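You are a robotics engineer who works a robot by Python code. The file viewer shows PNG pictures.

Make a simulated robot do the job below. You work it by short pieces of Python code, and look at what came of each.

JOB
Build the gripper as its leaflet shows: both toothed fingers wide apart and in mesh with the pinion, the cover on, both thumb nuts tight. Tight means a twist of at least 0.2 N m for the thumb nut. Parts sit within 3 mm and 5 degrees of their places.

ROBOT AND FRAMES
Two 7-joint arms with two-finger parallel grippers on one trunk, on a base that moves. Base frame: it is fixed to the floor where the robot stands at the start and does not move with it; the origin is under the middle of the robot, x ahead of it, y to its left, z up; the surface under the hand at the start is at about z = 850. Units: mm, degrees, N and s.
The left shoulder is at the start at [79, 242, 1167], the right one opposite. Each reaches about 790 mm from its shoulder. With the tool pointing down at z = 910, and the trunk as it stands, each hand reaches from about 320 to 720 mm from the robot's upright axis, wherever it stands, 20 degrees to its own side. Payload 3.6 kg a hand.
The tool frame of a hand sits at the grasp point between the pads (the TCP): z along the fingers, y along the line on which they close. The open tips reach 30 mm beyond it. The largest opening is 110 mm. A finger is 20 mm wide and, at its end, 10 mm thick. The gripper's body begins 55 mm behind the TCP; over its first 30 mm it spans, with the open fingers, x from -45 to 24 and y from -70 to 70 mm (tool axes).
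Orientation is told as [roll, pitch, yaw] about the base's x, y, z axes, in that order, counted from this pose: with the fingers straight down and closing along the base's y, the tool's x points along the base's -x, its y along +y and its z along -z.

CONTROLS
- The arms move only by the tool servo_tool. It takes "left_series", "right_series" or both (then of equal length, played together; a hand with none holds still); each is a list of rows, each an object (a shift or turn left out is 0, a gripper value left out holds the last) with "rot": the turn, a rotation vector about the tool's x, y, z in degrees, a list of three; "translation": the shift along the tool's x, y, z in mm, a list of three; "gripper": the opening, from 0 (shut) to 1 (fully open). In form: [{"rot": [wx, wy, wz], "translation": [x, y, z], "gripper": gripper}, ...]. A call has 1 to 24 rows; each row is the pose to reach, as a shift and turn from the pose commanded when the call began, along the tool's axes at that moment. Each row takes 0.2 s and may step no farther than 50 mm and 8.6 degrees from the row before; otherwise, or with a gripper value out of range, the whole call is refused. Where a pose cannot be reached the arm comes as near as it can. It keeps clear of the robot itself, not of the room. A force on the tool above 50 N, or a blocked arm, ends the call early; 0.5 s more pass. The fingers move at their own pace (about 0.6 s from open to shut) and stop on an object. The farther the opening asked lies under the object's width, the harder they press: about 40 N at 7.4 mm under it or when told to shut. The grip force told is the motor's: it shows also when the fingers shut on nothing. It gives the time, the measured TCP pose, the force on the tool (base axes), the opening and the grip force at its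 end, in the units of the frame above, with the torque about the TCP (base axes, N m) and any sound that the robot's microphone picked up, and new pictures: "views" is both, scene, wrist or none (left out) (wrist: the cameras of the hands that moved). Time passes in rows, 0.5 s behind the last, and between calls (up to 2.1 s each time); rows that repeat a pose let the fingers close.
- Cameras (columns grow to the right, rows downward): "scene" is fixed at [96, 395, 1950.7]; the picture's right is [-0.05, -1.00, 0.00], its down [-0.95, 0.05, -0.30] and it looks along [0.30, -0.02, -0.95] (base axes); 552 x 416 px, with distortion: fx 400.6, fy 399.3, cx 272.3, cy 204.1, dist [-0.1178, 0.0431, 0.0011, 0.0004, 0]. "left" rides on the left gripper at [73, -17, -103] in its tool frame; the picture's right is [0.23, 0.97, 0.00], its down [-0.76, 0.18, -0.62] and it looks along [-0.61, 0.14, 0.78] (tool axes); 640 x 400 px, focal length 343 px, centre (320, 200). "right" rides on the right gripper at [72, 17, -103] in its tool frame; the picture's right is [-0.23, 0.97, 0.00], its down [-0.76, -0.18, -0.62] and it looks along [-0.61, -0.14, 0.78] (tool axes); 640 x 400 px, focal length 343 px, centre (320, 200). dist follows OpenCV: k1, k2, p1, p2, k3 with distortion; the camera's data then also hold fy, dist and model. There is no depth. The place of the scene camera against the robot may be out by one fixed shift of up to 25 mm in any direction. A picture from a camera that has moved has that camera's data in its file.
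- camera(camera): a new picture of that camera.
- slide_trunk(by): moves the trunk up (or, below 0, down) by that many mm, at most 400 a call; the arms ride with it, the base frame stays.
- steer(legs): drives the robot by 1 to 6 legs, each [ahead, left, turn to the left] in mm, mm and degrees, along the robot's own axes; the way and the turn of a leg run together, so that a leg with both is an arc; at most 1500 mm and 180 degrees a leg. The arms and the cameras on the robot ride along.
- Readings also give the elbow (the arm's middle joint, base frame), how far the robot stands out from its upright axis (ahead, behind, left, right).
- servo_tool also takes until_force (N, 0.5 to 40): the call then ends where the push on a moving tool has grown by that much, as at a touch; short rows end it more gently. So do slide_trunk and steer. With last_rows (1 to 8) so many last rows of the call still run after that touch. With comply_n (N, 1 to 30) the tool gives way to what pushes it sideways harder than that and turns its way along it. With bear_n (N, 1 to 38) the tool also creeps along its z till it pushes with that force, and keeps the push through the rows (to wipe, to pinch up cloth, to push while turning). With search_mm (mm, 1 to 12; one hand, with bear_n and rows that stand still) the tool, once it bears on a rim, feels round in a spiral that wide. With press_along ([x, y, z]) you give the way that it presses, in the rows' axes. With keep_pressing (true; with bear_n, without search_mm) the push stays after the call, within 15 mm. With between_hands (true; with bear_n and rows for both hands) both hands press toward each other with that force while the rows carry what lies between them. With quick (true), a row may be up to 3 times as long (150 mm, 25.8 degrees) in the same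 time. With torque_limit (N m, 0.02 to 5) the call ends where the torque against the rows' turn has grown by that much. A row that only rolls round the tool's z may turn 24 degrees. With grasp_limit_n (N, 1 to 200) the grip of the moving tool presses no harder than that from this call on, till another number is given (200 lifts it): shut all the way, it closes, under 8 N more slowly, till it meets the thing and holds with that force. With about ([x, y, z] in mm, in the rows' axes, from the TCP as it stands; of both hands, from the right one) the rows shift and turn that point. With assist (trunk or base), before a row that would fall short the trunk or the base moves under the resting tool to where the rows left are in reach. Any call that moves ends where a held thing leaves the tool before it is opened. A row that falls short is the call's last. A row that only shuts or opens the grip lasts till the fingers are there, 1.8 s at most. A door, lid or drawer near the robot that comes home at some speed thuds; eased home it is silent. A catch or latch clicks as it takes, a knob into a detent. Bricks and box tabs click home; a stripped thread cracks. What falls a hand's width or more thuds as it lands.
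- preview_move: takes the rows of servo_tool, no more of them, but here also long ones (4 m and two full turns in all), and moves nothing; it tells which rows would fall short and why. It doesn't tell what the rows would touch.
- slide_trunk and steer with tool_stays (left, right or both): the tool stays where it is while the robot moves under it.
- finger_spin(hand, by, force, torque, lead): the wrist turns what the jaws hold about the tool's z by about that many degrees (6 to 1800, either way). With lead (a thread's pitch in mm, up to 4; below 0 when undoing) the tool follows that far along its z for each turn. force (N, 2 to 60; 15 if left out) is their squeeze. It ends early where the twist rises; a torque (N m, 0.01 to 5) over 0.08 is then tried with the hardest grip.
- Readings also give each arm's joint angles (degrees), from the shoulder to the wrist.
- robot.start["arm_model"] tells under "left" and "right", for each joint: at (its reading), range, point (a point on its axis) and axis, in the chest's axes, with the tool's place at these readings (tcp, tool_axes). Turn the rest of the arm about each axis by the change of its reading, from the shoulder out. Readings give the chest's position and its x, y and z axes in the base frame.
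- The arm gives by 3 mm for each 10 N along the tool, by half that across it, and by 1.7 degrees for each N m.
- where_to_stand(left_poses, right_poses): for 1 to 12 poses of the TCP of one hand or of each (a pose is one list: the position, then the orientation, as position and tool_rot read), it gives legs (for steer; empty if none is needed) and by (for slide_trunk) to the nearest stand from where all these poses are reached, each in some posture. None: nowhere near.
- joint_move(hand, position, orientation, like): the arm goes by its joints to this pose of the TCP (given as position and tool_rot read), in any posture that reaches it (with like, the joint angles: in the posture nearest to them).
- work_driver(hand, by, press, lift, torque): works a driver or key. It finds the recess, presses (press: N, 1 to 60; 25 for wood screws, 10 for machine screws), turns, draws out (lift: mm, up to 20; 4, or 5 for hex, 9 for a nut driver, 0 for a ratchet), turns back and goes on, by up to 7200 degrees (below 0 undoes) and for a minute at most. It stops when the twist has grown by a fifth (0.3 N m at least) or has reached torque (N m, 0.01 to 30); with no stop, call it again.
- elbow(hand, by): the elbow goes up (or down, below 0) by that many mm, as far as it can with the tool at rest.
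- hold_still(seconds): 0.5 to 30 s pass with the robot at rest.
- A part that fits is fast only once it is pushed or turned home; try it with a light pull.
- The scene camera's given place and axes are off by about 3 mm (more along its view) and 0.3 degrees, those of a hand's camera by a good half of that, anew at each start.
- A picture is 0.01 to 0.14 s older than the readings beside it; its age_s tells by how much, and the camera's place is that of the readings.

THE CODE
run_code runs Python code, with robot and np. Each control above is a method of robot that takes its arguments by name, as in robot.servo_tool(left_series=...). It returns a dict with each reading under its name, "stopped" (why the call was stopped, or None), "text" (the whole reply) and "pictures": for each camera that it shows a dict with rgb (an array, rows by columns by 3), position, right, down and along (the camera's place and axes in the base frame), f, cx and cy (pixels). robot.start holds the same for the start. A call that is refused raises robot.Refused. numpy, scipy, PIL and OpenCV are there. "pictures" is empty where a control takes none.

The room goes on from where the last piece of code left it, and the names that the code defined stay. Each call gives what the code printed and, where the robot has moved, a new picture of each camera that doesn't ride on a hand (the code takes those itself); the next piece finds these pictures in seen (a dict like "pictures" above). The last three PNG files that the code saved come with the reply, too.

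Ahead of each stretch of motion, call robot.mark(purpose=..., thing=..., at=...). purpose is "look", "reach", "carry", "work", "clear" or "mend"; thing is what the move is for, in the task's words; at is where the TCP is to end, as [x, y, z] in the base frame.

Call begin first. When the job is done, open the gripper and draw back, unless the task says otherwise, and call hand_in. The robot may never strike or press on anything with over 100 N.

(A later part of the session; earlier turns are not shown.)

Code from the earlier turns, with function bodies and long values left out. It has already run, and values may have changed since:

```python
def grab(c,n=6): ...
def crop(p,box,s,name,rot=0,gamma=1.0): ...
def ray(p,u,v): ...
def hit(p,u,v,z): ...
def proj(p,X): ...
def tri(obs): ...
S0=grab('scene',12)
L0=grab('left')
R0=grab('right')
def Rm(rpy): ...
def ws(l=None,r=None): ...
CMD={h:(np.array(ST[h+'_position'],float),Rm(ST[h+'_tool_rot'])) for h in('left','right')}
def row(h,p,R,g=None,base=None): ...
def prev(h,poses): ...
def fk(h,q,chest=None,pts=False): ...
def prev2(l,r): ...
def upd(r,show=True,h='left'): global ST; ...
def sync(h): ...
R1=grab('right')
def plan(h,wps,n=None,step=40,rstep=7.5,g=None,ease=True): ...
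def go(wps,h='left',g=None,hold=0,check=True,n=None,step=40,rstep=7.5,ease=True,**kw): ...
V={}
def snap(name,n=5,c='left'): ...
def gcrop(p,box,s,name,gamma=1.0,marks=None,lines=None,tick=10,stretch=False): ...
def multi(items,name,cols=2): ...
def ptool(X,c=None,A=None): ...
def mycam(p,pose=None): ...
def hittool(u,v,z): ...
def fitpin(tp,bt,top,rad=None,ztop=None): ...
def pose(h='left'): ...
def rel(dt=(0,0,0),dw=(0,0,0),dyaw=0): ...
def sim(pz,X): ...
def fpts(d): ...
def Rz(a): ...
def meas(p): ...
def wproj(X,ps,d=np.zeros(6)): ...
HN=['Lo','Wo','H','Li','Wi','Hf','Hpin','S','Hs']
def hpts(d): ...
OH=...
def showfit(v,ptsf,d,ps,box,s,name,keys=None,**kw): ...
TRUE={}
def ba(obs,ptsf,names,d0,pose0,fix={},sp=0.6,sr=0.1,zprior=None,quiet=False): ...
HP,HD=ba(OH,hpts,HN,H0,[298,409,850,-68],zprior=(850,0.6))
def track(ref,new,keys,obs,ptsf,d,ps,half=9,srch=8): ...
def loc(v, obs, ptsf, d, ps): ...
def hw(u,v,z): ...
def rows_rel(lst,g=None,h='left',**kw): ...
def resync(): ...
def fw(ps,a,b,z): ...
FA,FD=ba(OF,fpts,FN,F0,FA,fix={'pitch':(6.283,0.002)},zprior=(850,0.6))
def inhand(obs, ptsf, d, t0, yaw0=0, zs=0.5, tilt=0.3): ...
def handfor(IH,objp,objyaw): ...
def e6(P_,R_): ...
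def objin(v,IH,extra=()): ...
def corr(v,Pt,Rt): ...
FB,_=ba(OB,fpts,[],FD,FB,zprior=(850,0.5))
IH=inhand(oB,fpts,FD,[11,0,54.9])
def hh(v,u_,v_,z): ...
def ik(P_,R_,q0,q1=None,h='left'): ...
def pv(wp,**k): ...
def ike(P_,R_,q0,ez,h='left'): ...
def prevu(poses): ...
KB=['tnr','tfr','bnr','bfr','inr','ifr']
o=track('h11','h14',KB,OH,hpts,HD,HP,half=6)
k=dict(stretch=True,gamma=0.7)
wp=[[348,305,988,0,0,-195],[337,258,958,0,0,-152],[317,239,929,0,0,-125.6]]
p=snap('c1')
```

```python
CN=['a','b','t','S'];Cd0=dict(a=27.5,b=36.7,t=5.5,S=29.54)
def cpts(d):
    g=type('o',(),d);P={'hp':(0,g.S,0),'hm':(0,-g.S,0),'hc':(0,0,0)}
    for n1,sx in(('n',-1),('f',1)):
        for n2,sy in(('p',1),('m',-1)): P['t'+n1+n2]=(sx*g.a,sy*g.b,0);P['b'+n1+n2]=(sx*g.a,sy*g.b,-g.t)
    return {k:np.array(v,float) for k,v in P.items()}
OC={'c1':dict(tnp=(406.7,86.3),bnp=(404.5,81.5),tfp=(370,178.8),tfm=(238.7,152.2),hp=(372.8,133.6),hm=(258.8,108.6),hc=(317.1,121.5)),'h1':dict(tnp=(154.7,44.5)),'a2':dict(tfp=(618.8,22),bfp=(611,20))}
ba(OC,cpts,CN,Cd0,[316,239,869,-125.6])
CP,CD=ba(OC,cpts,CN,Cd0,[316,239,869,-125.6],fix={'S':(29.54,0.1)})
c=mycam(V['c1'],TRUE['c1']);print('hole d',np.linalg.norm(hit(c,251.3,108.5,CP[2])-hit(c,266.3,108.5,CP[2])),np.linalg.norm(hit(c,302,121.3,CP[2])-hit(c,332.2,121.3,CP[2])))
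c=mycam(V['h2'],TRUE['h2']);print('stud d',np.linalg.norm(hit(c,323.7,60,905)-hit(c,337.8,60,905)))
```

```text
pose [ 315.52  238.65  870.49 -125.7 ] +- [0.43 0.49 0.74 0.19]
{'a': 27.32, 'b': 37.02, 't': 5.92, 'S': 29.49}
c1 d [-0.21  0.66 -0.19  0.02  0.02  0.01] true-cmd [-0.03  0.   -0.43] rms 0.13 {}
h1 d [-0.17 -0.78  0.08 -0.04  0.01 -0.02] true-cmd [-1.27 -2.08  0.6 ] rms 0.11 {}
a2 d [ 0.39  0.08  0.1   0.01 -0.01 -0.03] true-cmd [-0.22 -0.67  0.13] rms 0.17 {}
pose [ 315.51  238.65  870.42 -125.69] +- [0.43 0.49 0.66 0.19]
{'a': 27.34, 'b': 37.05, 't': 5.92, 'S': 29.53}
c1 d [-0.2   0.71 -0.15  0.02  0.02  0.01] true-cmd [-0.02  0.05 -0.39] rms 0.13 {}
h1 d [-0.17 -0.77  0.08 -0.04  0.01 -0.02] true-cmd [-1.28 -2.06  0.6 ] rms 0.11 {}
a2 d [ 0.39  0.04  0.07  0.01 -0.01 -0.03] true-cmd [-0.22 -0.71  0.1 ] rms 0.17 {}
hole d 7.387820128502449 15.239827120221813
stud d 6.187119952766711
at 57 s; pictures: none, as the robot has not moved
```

```python
t=corr('c1',CP[:3]+[0,0,24.6],Rm([0,0,CP[3]]));print(t)
r=go([t],step=17,g=86)
KC=['tnp','tfp','tfm','hp','hm','hc']
p=snap('c2');o=track('c1','c2',KC[:5],OC,cpts,CD,CP,half=10);OC['c2']=o
P_,R_=loc('c2',o,cpts,CD,CP);d=R_.T@(CP[:3]-P_);print(d)
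if abs(d[1])<1.5 and 23<d[2]<26:
    r=rows_rel([(0,0,0)],g=0,grasp_limit_n=30)
    p=snap('c3')
gcrop(p,(195,60,455,235),6,'a.png',gamma=0.8,stretch=True)
```

```text
[ 315.53  238.6   895.41    0.19    0.02 -126.04]
stop None t 57.5 {'position': [314.5, 238.1, 896.2], 'tool_rot': [0.1, 0.1, -125.8], 'wrist_force': [-0.6, -0.2, -0.4], 'torque': [0.02, 0.01, 0.01], 'grip_width': 85.6, 'grip_force': 0.2, 'joint angles': [71.1, 64.0, -98.4, 140.2, 87.0, -95.1, -17.1]}
{"left joints allow a turn about the tool's z of": [150.0, -190.0]}
c2 cam in cmd frame [  70.92  -17.14 -103.72] tcp-cmd [-1.03 -0.5   0.79]
{'tnp': 0.75, 'tfp': 0.63, 'tfm': 0.99, 'hp': 0.95, 'hm': 0.91}
c2 d [ 0.23 -0.21  0.32 -0.    0.   -0.01] true [314.89 237.76 896.17] [   0.09    0.08 -125.89] true-cmd [-0.64 -0.83  0.76] maxres 0.11
[ 1.04 -0.05 25.75]
stop None t 58.5 {'position': [314.6, 239.0, 896.1], 'tool_rot': [0.0, 0.0, -125.8], 'wrist_force': [0.1, 0.5, 0.7], 'mean force': [0.13, 0.08, 0.76], 'torque': [0.03, 0.01, -0.02], 'grip_width': 73.6, 'grip_force': 27.1, 'joint angles': [71.1, 64.2, -98.4, 140.2, 87.1, -95.1, -17.2]}
{"left joints allow a turn about the tool's z of": [150.0, -190.0]}
c3 cam in cmd frame [  72.3   -18.14 -104.42] tcp-cmd [-0.93  0.4   0.69]
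at 59 s; pictures: scene, a.png
```

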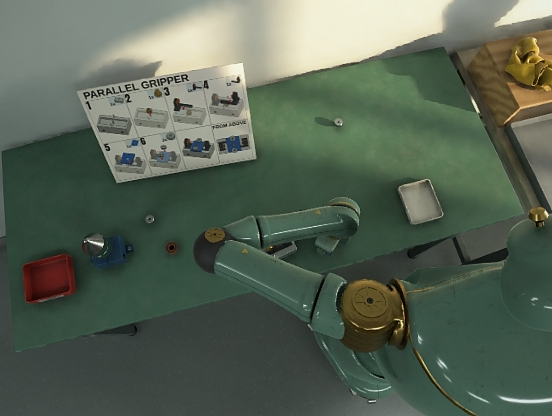

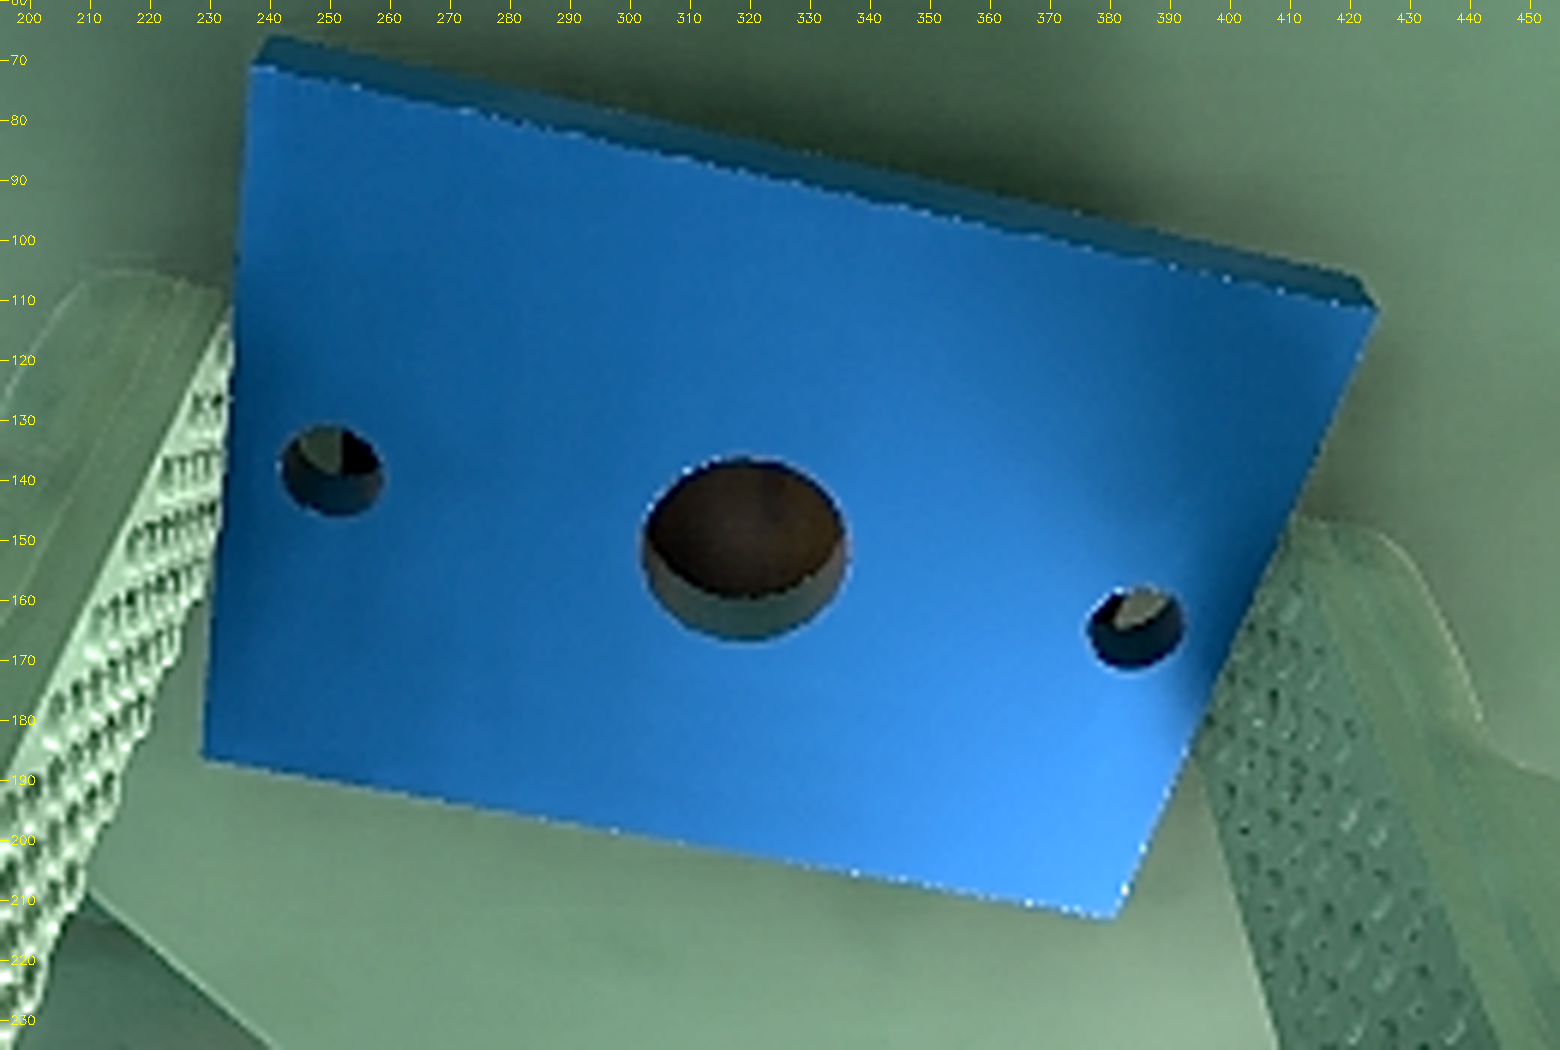

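```python
oC=dict(tnm=(236.6,70.8),bnm=(239.6,65.3),tnp=(425.3,111.5),bnp=(421.5,105.6),tfp=(381,213.6),tfm=(228.3,186.5),hp=(384.2,164.9),hm=(250.3,138.6),hc=(319.3,152))
IH=inhand(oC,cpts,CD,[1,0,25.7])
T=e6(*handfor(IH,hw(0,0,HD['H']+CD['t']),HP[3]));print(T)
robot.mark(purpose='carry',thing='cover',at=T[:3].tolist())
q=pose();tx,ty=T[0]+0.8,T[1]
wp=[[q[0]+2,q[1],918,0,0,-125],[338,258,962,0,0,-112],[345,305,994,0,0,-94],[tx+6,ty-10,995,0,0,-70],[tx,ty,981,T[3],T[4],T[5]]]
r=go(wp,step=35)
p=snap('h16');showfit('h16',hpts,HD,HP,(195,0,455,255),6,'a.png',gamma=0.8,stretch=True)
```

```text
in hand [-0.1  -0.03 26.37 -0.19  0.15 -0.4 ] maxres 0.59
[296.81 404.02 929.96  -0.19  -0.15 -68.49]
stop None t 61.1 {'position': [296.7, 402.5, 983.0], 'tool_rot': [-0.1, 0.0, -68.2], 'wrist_force': [-0.1, 0.0, -0.8], 'torque': [0.01, 0.03, 0.03], 'grip_width': 73.6, 'grip_force': 27.0, 'joint angles': [87.6, 102.6, -96.1, 139.3, 108.6, -94.6, -2.2]}
{"left joints allow a turn about the tool's z of": [170.0, -170.0]}
h16 cam in cmd frame [  72.55  -19.06 -104.03] tcp-cmd [-0.91 -1.52  2.  ]
{'bnr': [255.2, 144.7], 'tnr': [244.6, 180.3], 'inr': [267.5, 177.3], 'fnr': [269.6, 167.4], 'bfr': [346.8, 162.5], 'tfr': [351.0, 199.4], 'ifr': [332.7, 189.2], 'ffr': [332.2, 179.1], 'pt': [320.4, 101.4], 'pb': [320.4, 90.7], 'snt': [263.7, 100.8], 'snb': [268.1, 87.1], 'sft': [374.7, 124.4], 'sfb': [370.6, 109.5]}
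at 61 s; pictures: scene, a.png
```

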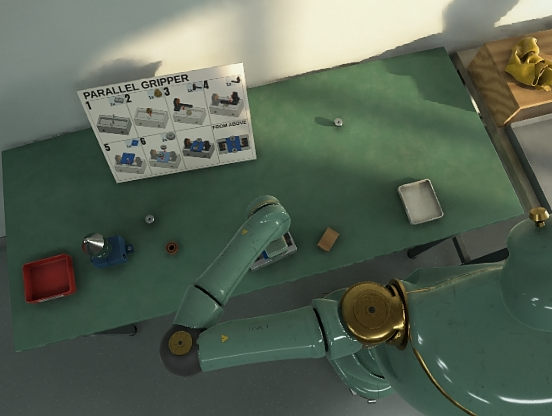

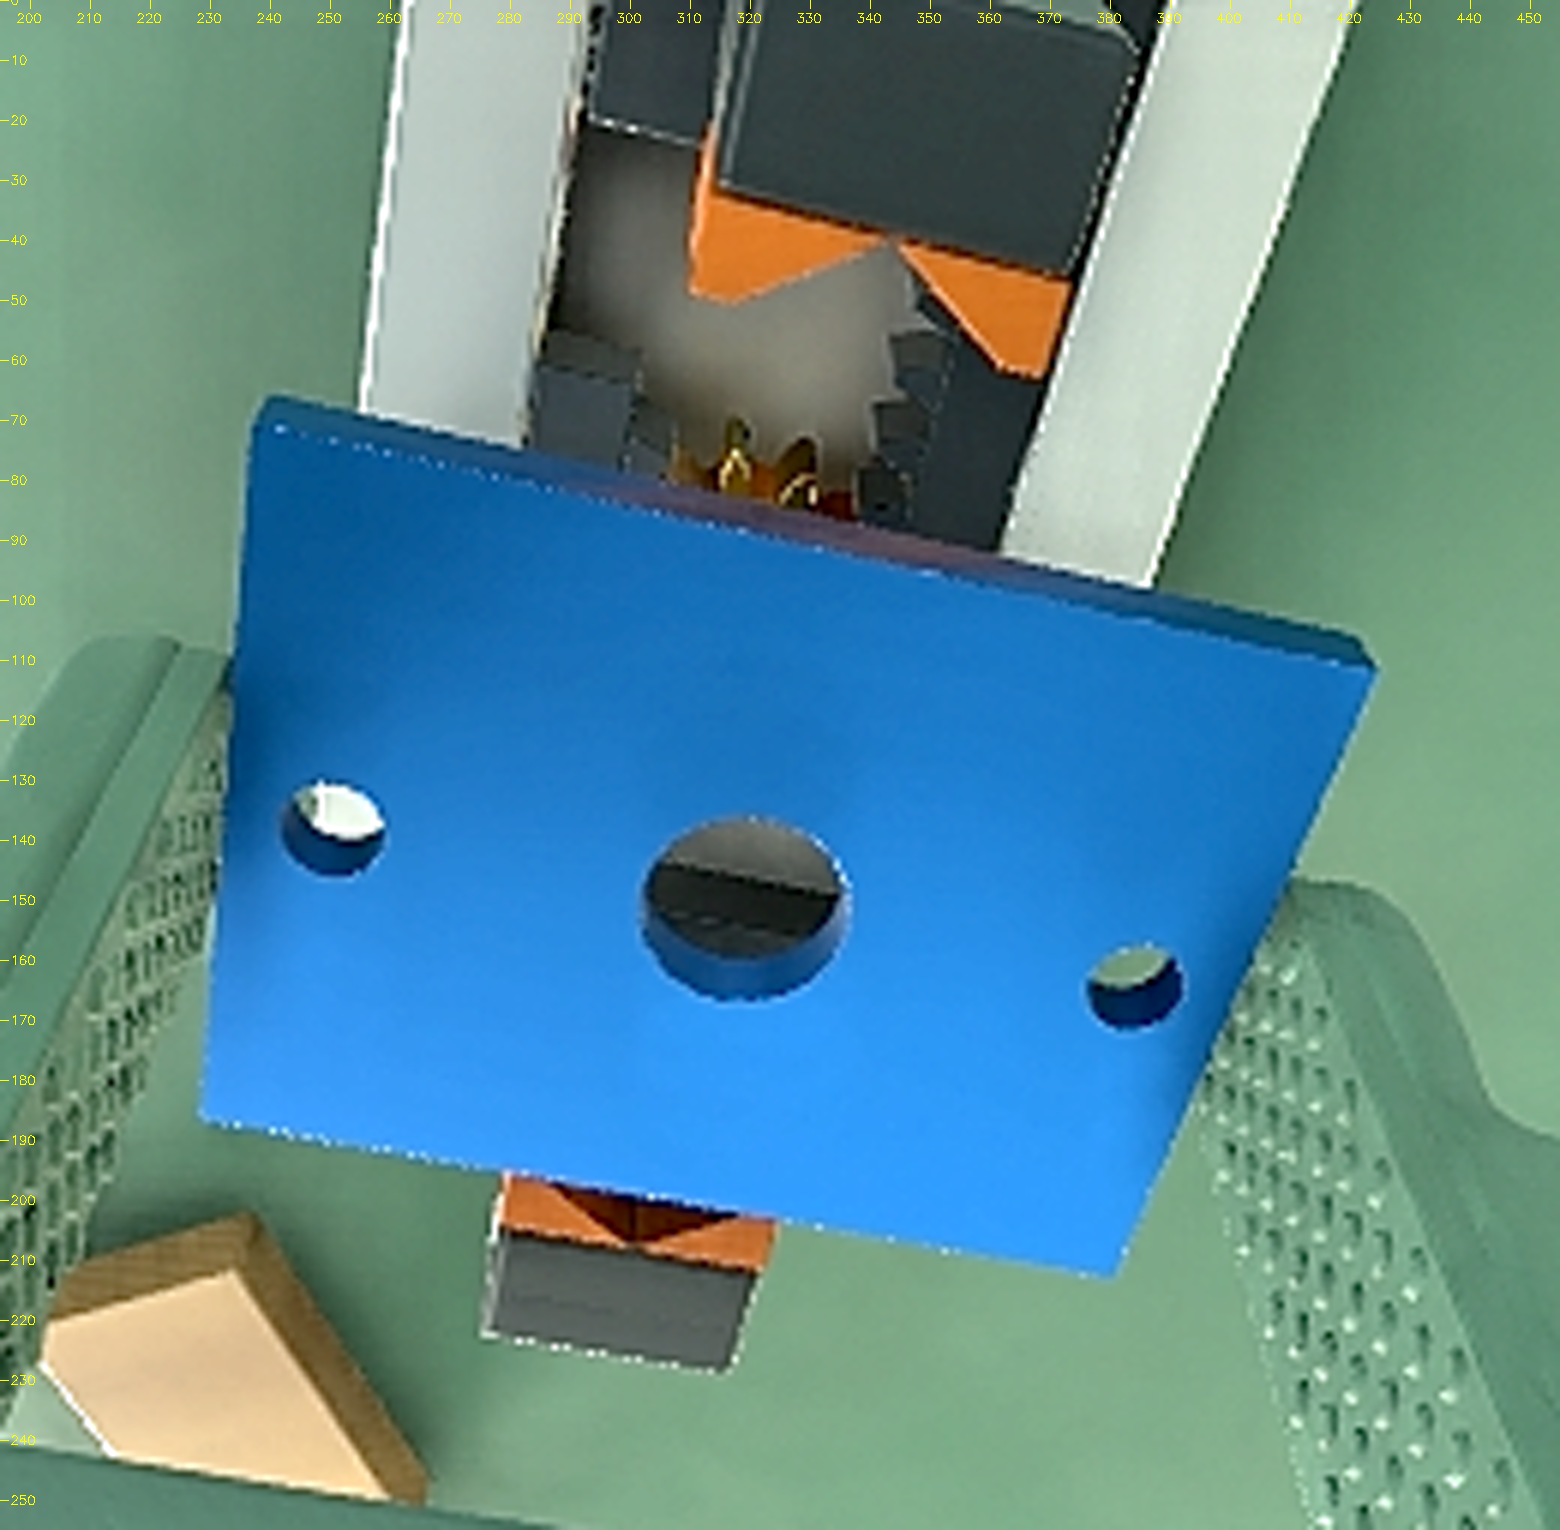

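```python
AN=['uA','vA','yA','uB','vB','yB'];AD=dict(HD);AD.update(uA=-59,vA=0,yA=0,uB=59.5,vB=0,yB=0)
FP=fpts(FD)
for k_ in('o_r','o_l','o_rb','o_lb'): FP[k_]=FP[k_]+[0.45,np.sign(FP[k_][1])*0.35,0]
def apts(d):
    P=hpts(d)
    RA,RB=Rz(d['yA']),Rz(180+d['yB'])
    for k,v in FP.items():
        P['A'+k]=RA@v+[d['uA'],d['vA'],d['Hf']];P['B'+k]=RB@v+[d['uB'],d['vB'],d['Hf']]
    return P
OA={k:OH[k] for k in('h1','h2','h6','h10','h11')}
OA['h15']=dict(tfr=(257.2,47.3),tnr=(387.2,78.5),bnr=(375.8,55),bfr=(268.3,27.7),inr=(359,82.7),ifr=(282.7,64.8),tnl=(329.8,241.3),Bp_br=(295.8,108.2),Bp_bl=(345,119.4),Bp_fr=(290.5,134.5),Bp_fl=(338.3,143.7),Bo_r=(287.7,146),Bo_l=(335,155.8),Bt_fr=(277.3,105.3),Ae_rt=(286,137.7),At_fr=(319.7,207.7),Ao_rb=(305.3,227.8),Ao_lb=(270,221.8),Ao_l=(265.5,248.5))
OA['h16']=dict(At_fr=(292.7,19.7),Ao_r=(309.7,49.3),Ao_l=(369,63.5),Ap_fr=(313,31.5),Ap_fl=(373.7,46.7),Bp_bl=(275,222.7),Bp_br=(317.3,229),Bp_fl=(278,204.5),Bp_fr=(322,212.5),Be_rt=(301.3,63),Be_rb=(302,58.5))
HP,AD=ba(OA,apts,HN+AN,AD,HP,fix=dict(vA=(0,0.3),vB=(-0.1,0.3),yA=(0,0.3),yB=(0,0.3)),zprior=(850.1,0.5),sp=0.8);HD=AD
objin('h16',IH,[(0,29.54,-6),(0,-29.54,-6)])
print('edges',hh('h16',262.3,1,HD['H']),hh('h16',255,68,HD['H']),hh('h16',421.3,1,HD['H']),hh('h16',387.3,97,HD['H']))
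```

```text
pose [296.5  403.85 850.3  -68.09] +- [0.32 0.32 0.4  0.05]
{'Lo': 65.79, 'Wo': 36.61, 'H': 47.72, 'Li': 59.92, 'Wi': 22.02, 'Hf': 35.95, 'Hpin': 51.67, 'S': 29.48, 'Hs': 66.62, 'uA': -58.92, 'vA': 0.38, 'yA': 0.01, 'uB': 59.47, 'vB': -0.17, 'yB': 0.09}
h1 d [-0.1   0.07  0.03 -0.04 -0.04  0.01] true-cmd [-1.21 -1.22  0.55] rms 0.36 {}
h2 d [-0.17  0.29 -0.03 -0.03  0.04 -0.  ] true-cmd [-0.85  0.41  1.  ] rms 0.25 {}
h6 d [-0.35 -0.25 -0.8  -0.04 -0.01 -0.02] true-cmd [-2.41  0.24 -1.16] rms 0.26 {}
h10 d [ 0.21 -0.64  0.03  0.03 -0.02 -0.  ] true-cmd [-0.33  0.15  1.61] rms 0.33 {}
h11 d [ 0.17  0.19 -0.36 -0.04 -0.03 -0.02] true-cmd [-2.01  0.7   0.01] rms 0.14 {}
h15 d [-0.48  0.21  0.58 -0.12 -0.14  0.03] true-cmd [-1.69  1.76  0.31] rms 0.48 {'Ae_rt': [-1.1, 0.0], 'At_fr': [-0.2, 1.1], 'Ao_l': [0.7, -1.6]}
h16 d [ 0.78  0.09 -0.03 -0.03  0.02  0.  ] true-cmd [-0.3  -0.7   1.02] rms 0.56 {'Ap_fr': [1.0, -0.4], 'Ap_fl': [0.1, -0.9], 'Be_rt': [-0.2, 1.7]}
object in housing [  0.92   0.45 105.34] [0.05 0.1  0.23] [array([ 0.79, 30.  , 99.37]), array([  1.03, -29.08,  99.31])]
edges [-40.38 -36.56  47.72] [ -8.49 -36.67  47.72] [-57.    36.94  47.72] [-8.93 37.17 47.72]
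at 61 s; pictures: none, as the robot has not moved
```

```python
t=corr('h16',*handfor(IH,hw(0.4,0.2,75),HP[3]));print(t)
r=go([t],step=14)
KA=['At_fr','Ao_r','Ao_l','Ap_fr','Ap_fl']
p=snap('h17');showfit('h17',apts,AD,HP,(215,0,445,260),6,'a.png',keys=KA+['Bo_l','Bo_r','Bo_lb','Bo_rb','tnr','tfr','snt','sft','Ap_br','Ap_bl'],gamma=0.8,stretch=True)
```

```text
[297.19 404.45 950.66  -0.24  -0.25 -68.72]
stop None t 62.2 {'position': [295.7, 405.3, 951.2], 'tool_rot': [-0.3, -0.3, -68.3], 'wrist_force': [-0.1, -0.6, -0.2], 'torque': [0.0, 0.0, -0.03], 'grip_width': 73.6, 'grip_force': 26.6, 'joint angles': [84.8, 101.2, -100.6, 137.1, 101.0, -87.2, -5.1]}
{"left joints allow a turn about the tool's z of": [160.0, -170.0]}
h17 cam in cmd frame [  75.09  -18.43 -102.59] tcp-cmd [-1.49  0.85  0.54]
{'At_fr': [288.5, 41.6], 'Ao_r': [307.0, 86.2], 'Ao_l': [378.7, 102.0], 'Ap_fr': [312.5, 64.8], 'Ap_fl': [385.1, 81.6], 'Bo_l': [274.4, 240.2], 'Bo_r': [326.7, 248.5], 'Bo_lb': [279.4, 206.8], 'Bo_rb': [326.2, 214.7], 'tnr': [235.4, 213.3], 'tfr': [353.6, 233.0], 'snt': [253.4, 133.8], 'sft': [381.3, 159.2], 'Ap_br': [322.0, 18.5], 'Ap_bl': [400.1, 38.0]}
at 62 s; pictures: scene, a.png
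```

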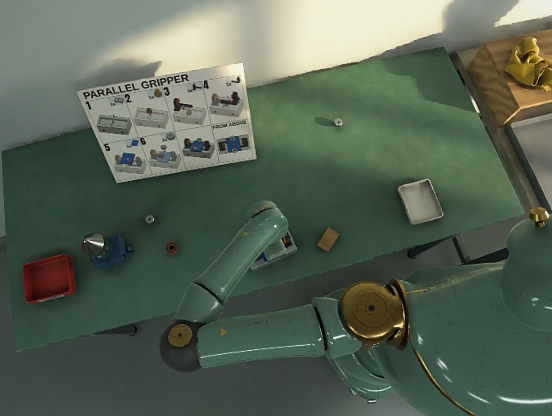

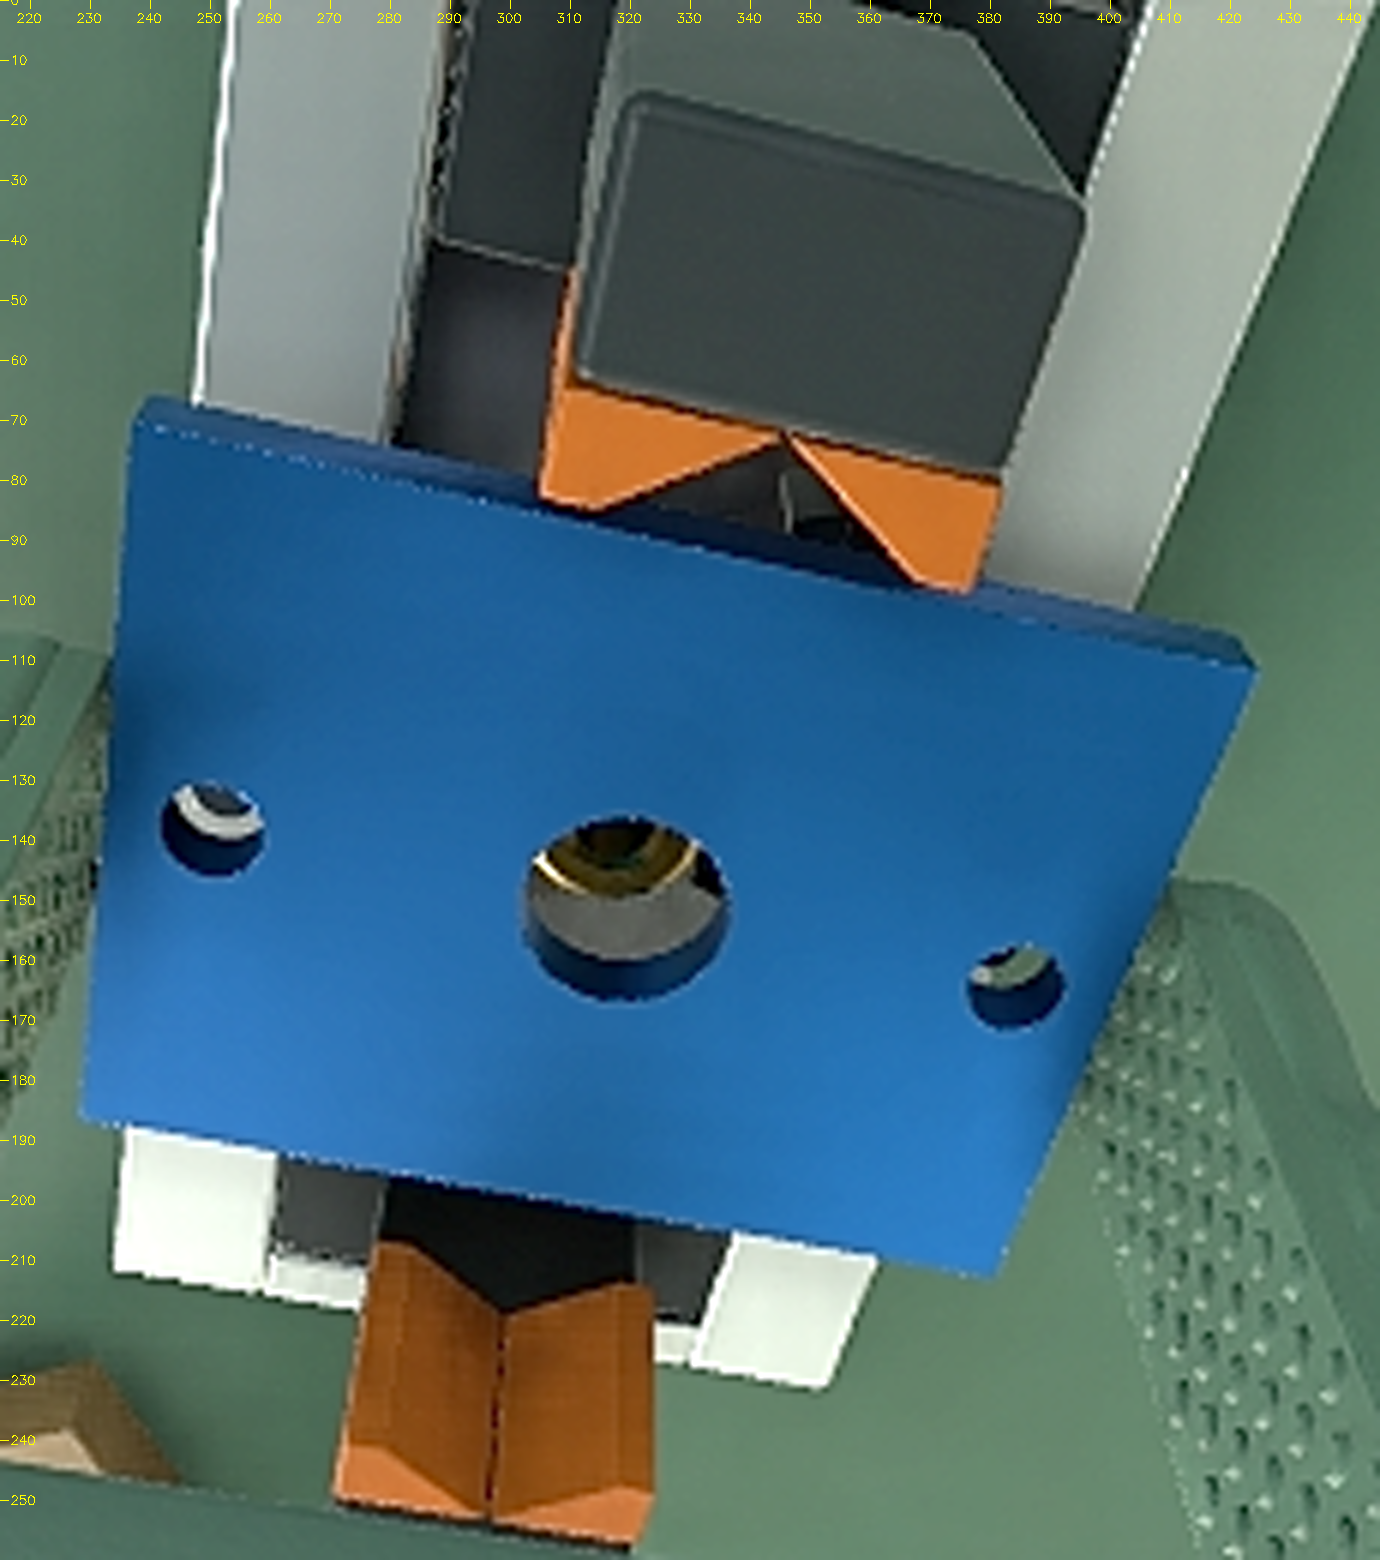

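```python
OA['h17']=dict(At_fr=(287,40),Ao_r=(304.7,83.5),Ao_l=(376.5,99.3),Ap_fr=(309.8,62.7),Ap_fl=(382.3,79.7),tnr=(233.8,212),tfr=(352.7,232),Ap_br=(319.5,14.7),Ap_bl=(397.3,34.5),Bo_l=(272.8,239.7),Bo_r=(324.3,248),snt=(252.3,132.3))
loc('h17',OA['h17'],apts,AD,HP);objin('h17',IH,[(0,29.54,-6),(0,-29.54,-6)])
print('edges',hh('h17',253.3,1,HD['H']),hh('h17',247,66,HD['H']),hh('h17',443.2,1,HD['H']),hh('h17',404.3,101,HD['H']))
```

```text
h17 d [ 1.1  -0.21 -0.01  0.02  0.09 -0.04] true [296.85 405.29 950.63] [ -0.38  -0.3  -68.41] true-cmd [-0.33  0.84 -0.03] maxres 0.82
object in housing [-0.97  0.66 73.95] [-0.19 -0.15  0.08] [array([-0.99, 30.18, 67.85]), array([ -0.91, -28.9 ,  68.05])]
edges [-47.02 -36.3   47.72] [-21.36 -36.53  47.72] [-63.36  36.56  47.72] [-21.48  36.71  47.72]
at 62 s; pictures: none, as the robot has not moved
```

```python
r=rows_rel([(-0.65,-0.45,z) for z in (0.3,1.5,3,5,7.5,9,10.5,13,16,18.5,20.5,22)],until_force=5)
p=snap('h18');showfit('h18',apts,AD,HP,(215,0,445,260),6,'a.png',keys=KA+['tnr','tfr','snt','sft','Ap_br','Ap_bl'],gamma=0.8,stretch=True)
```

```text
stop None t 64.9 {'position': [295.4, 406.0, 930.7], 'tool_rot': [-0.1, -0.2, -68.3], 'wrist_force': [-0.8, -0.4, 3.5], 'torque': [0.1, -0.05, 0.04], 'grip_width': 73.6, 'grip_force': 27.6, 'joint angles': [82.6, 99.5, -103.3, 135.8, 95.6, -82.7, -5.3]}
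{"left joints allow a turn about the tool's z of": [160.0, -170.0]}
h18 cam in cmd frame [  73.16  -18.51 -105.78] tcp-cmd [-1.55  2.44  2.04]
{'At_fr': [285.0, 53.9], 'Ao_r': [306.0, 110.4], 'Ao_l': [389.7, 128.0], 'Ap_fr': [312.6, 86.4], 'Ap_fl': [397.7, 105.2], 'tnr': [228.3, 236.8], 'tfr': [356.6, 256.6], 'snt': [246.0, 156.9], 'sft': [388.9, 183.6], 'Ap_br': [323.9, 33.0], 'Ap_bl': [416.8, 55.6]}
at 65 s; pictures: scene, a.png
```

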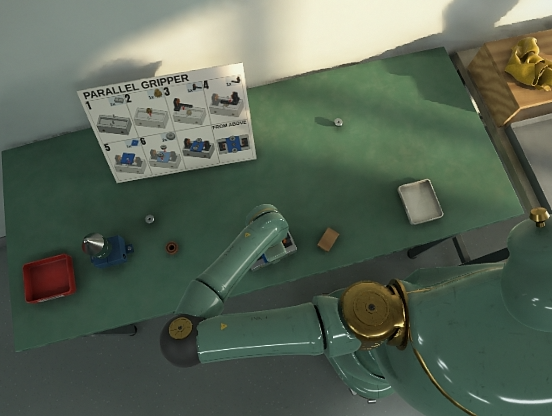

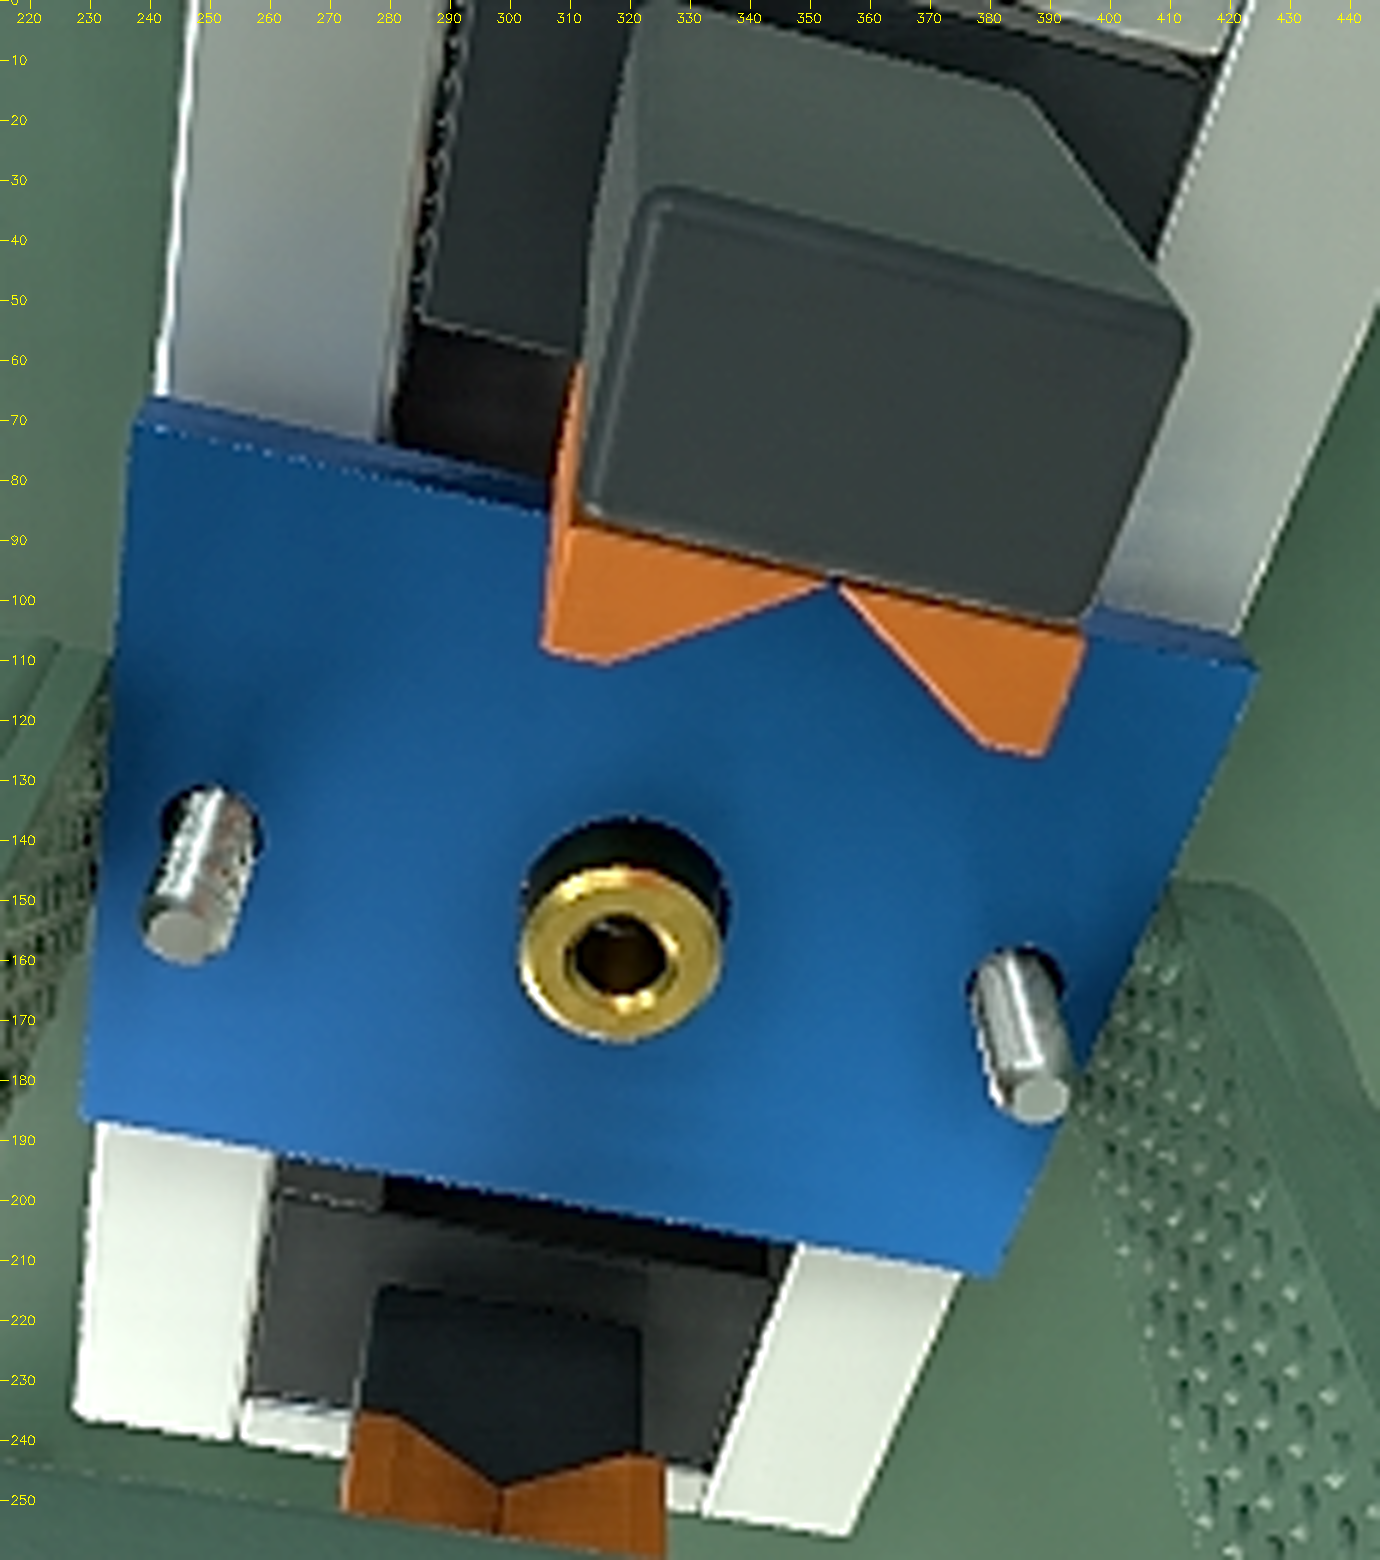

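```python
robot.mark(purpose='clear',thing='cover',at=[297,404,985])
r=rows_rel([(0,0,-1),(0,0,-2),(0,0,-12),(0,0,-35),(0,0,-58)],g=88)
p=snap('h19');gcrop(p,(215,0,445,260),5,'a.png',gamma=0.8,stretch=True)
L0['cmd']=(np.array([395.2,422.5,1111.3]),Rm([0,0,0.05]));L0['tcp']=(np.array([395.0,422.5,1110.4]),Rm([0,0,0.1]));V['L0']=L0
k=dict(stretch=True,gamma=0.7)
multi([(L0,(580,80,635,125),13,k),(R1,(425,215,490,250),13,k)],'b.png')
for z in(860,868):
    a=hit(mycam(L0),609,105.5,z);print(z,a,hit(S0,149.2,218.5,z)-a,hit(S0,337.8,121.5,z),hit(R1,446.5,234,z),hit(S0,287,121.5,907)-fw(FB,9,0,57))
```

```text
stop None t 66.4 {'position': [296.2, 405.0, 986.3], 'tool_rot': [0.0, -0.3, -68.4], 'wrist_force': [0.2, 0.5, -0.7], 'torque': [0.0, -0.01, -0.03], 'grip_width': 87.7, 'grip_force': 0.0, 'joint angles': [88.2, 103.5, -95.4, 139.6, 110.0, -95.5, -2.7]}
{"left joints allow a turn about the tool's z of": [170.0, -170.0]}
h19 cam in cmd frame [  73.76  -18.41 -102.88] tcp-cmd [-0.89  1.11 -0.36]
860 [398.21 744.73 860.  ] [ 17.39 -14.14   0.  ] [697.95 161.78 860.  ] [680.57 176.34 860.  ] [ 20.12 -12.42  -0.4 ]
868 [396.47 737.05 868.  ] [16.78 -8.92  0.  ] [693.53 163.49 868.  ] [672.1  174.12 868.  ] [ 20.12 -12.42  -0.4 ]
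at 66 s; pictures: scene, a.png, b.png
```

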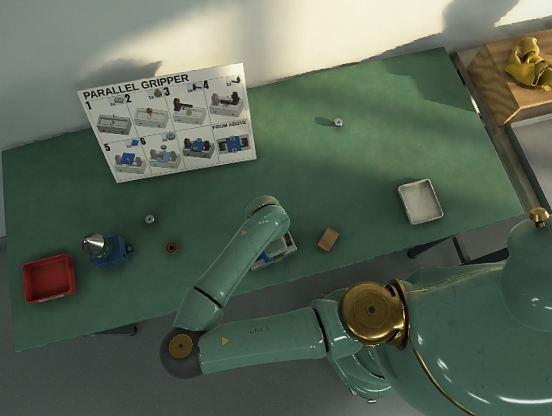

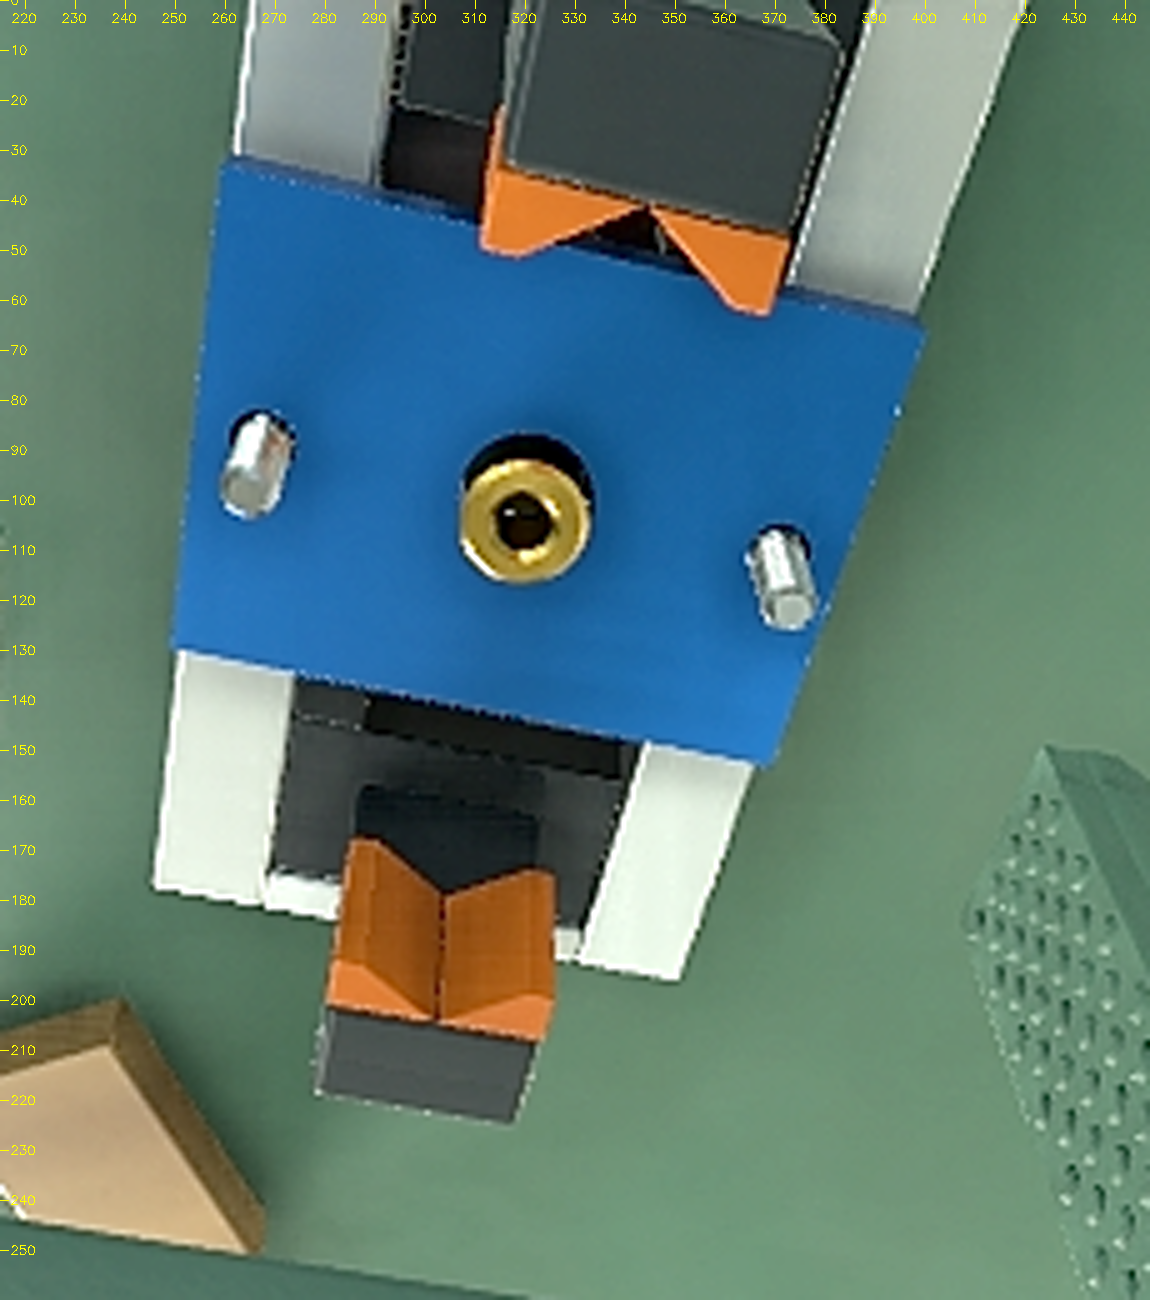

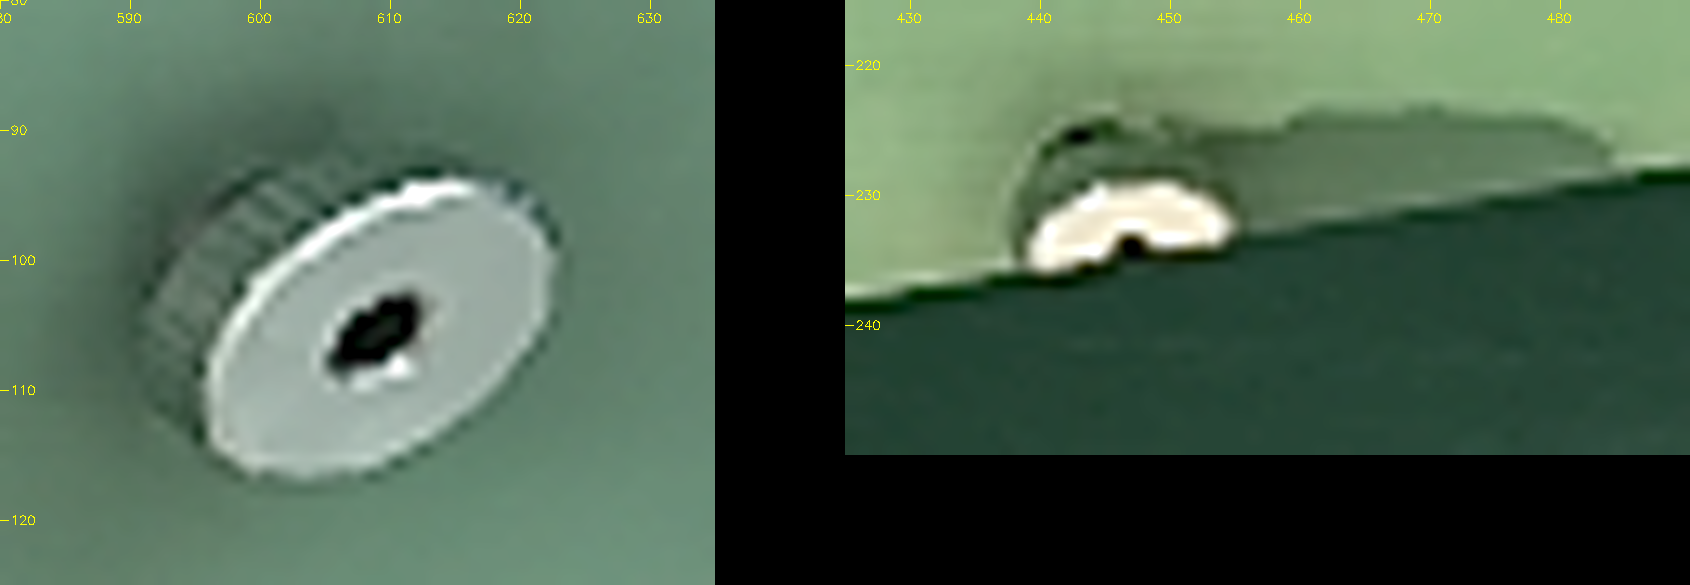

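```python
for e in([675,175,886],[678,175,884],[682,175,884]): print(e,prev('left',[[620,200,950,0,0,-30],e+[0,0,-25]])[:200])
for e in([397,740,886],[399,743,884],[400,747,884]): print(e,prev('left',[[380,680,980,0,0,20],e+[0,0,20]])[:200])
print(sim([610,200,935,0,0,-60],[[675,175,865],[675,175,850]]),sim([615,215,935,0,0,-68],[[675,175,865],[675,175,850]]))
robot.mark(purpose='reach',thing='thumb nut',at=[675,175,886])
r=go([[380,355,990,0,0,-68],[615,205,935,0,0,-62]],g=44)
p=snap('n1');gcrop(p,(0,0,640,400),2,'a.png',tick=50)
u,v=wproj([675,175,860],meas(p))[0].astype(int);gcrop(p,(u-45,v-40,u+45,v+40),13,'b.png',stretch=True)
```

```text
[675, 175, 886] every row is in reach
[678, 175, 884] left hand would fall short: row 2 (row 2: the arm is stretched; short by 5.0 mm and 0.0 degrees; the last pose is in reach with the trunk moved by -100.0 mm; with assist the robot looks for a place fr
[682, 175, 884] left hand would fall short: row 2 (row 2: the arm is stretched; short by 8.0 mm and 0.0 degrees; the last pose is in reach with the trunk moved by -100.0 mm; with assist the robot looks for a place fr
[397, 740, 886] every row is in reach
[399, 743, 884] left hand would fall short: row 2 (row 2: the arm is stretched; short by 4.0 mm and 0.0 degrees; the last pose is in reach with the trunk moved by -150.0 mm; with assist the robot looks for a place fr
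[400, 747, 884] left hand would fall short: row 2 (row 2: the arm is stretched; short by 9.0 mm and 0.0 degrees; the last pose is in reach with the trunk moved by -50.0 mm; with assist the robot looks for a place fro
[[366.87 201.78]
 [364.46 187.91]] [[359.71 207.26]
 [357.69 193.28]]
stop None t 69.1 {'position': [613.0, 205.6, 935.2], 'tool_rot': [-0.4, -0.1, -61.6], 'wrist_force': [-0.8, -0.1, -0.7], 'torque': [0.02, 0.03, -0.02], 'grip_width': 45.6, 'grip_force': 0.2, 'joint angles': [85.2, 28.8, -89.9, 68.1, 113.1, -97.9, 8.0]}
{"left joints allow a turn about the tool's z of": [180.0, -180.0]}
n1 cam in cmd frame [  73.68  -17.79 -103.1 ] tcp-cmd [-2.   0.6  0.2]
at 69 s; pictures: scene, a.png, b.png
```

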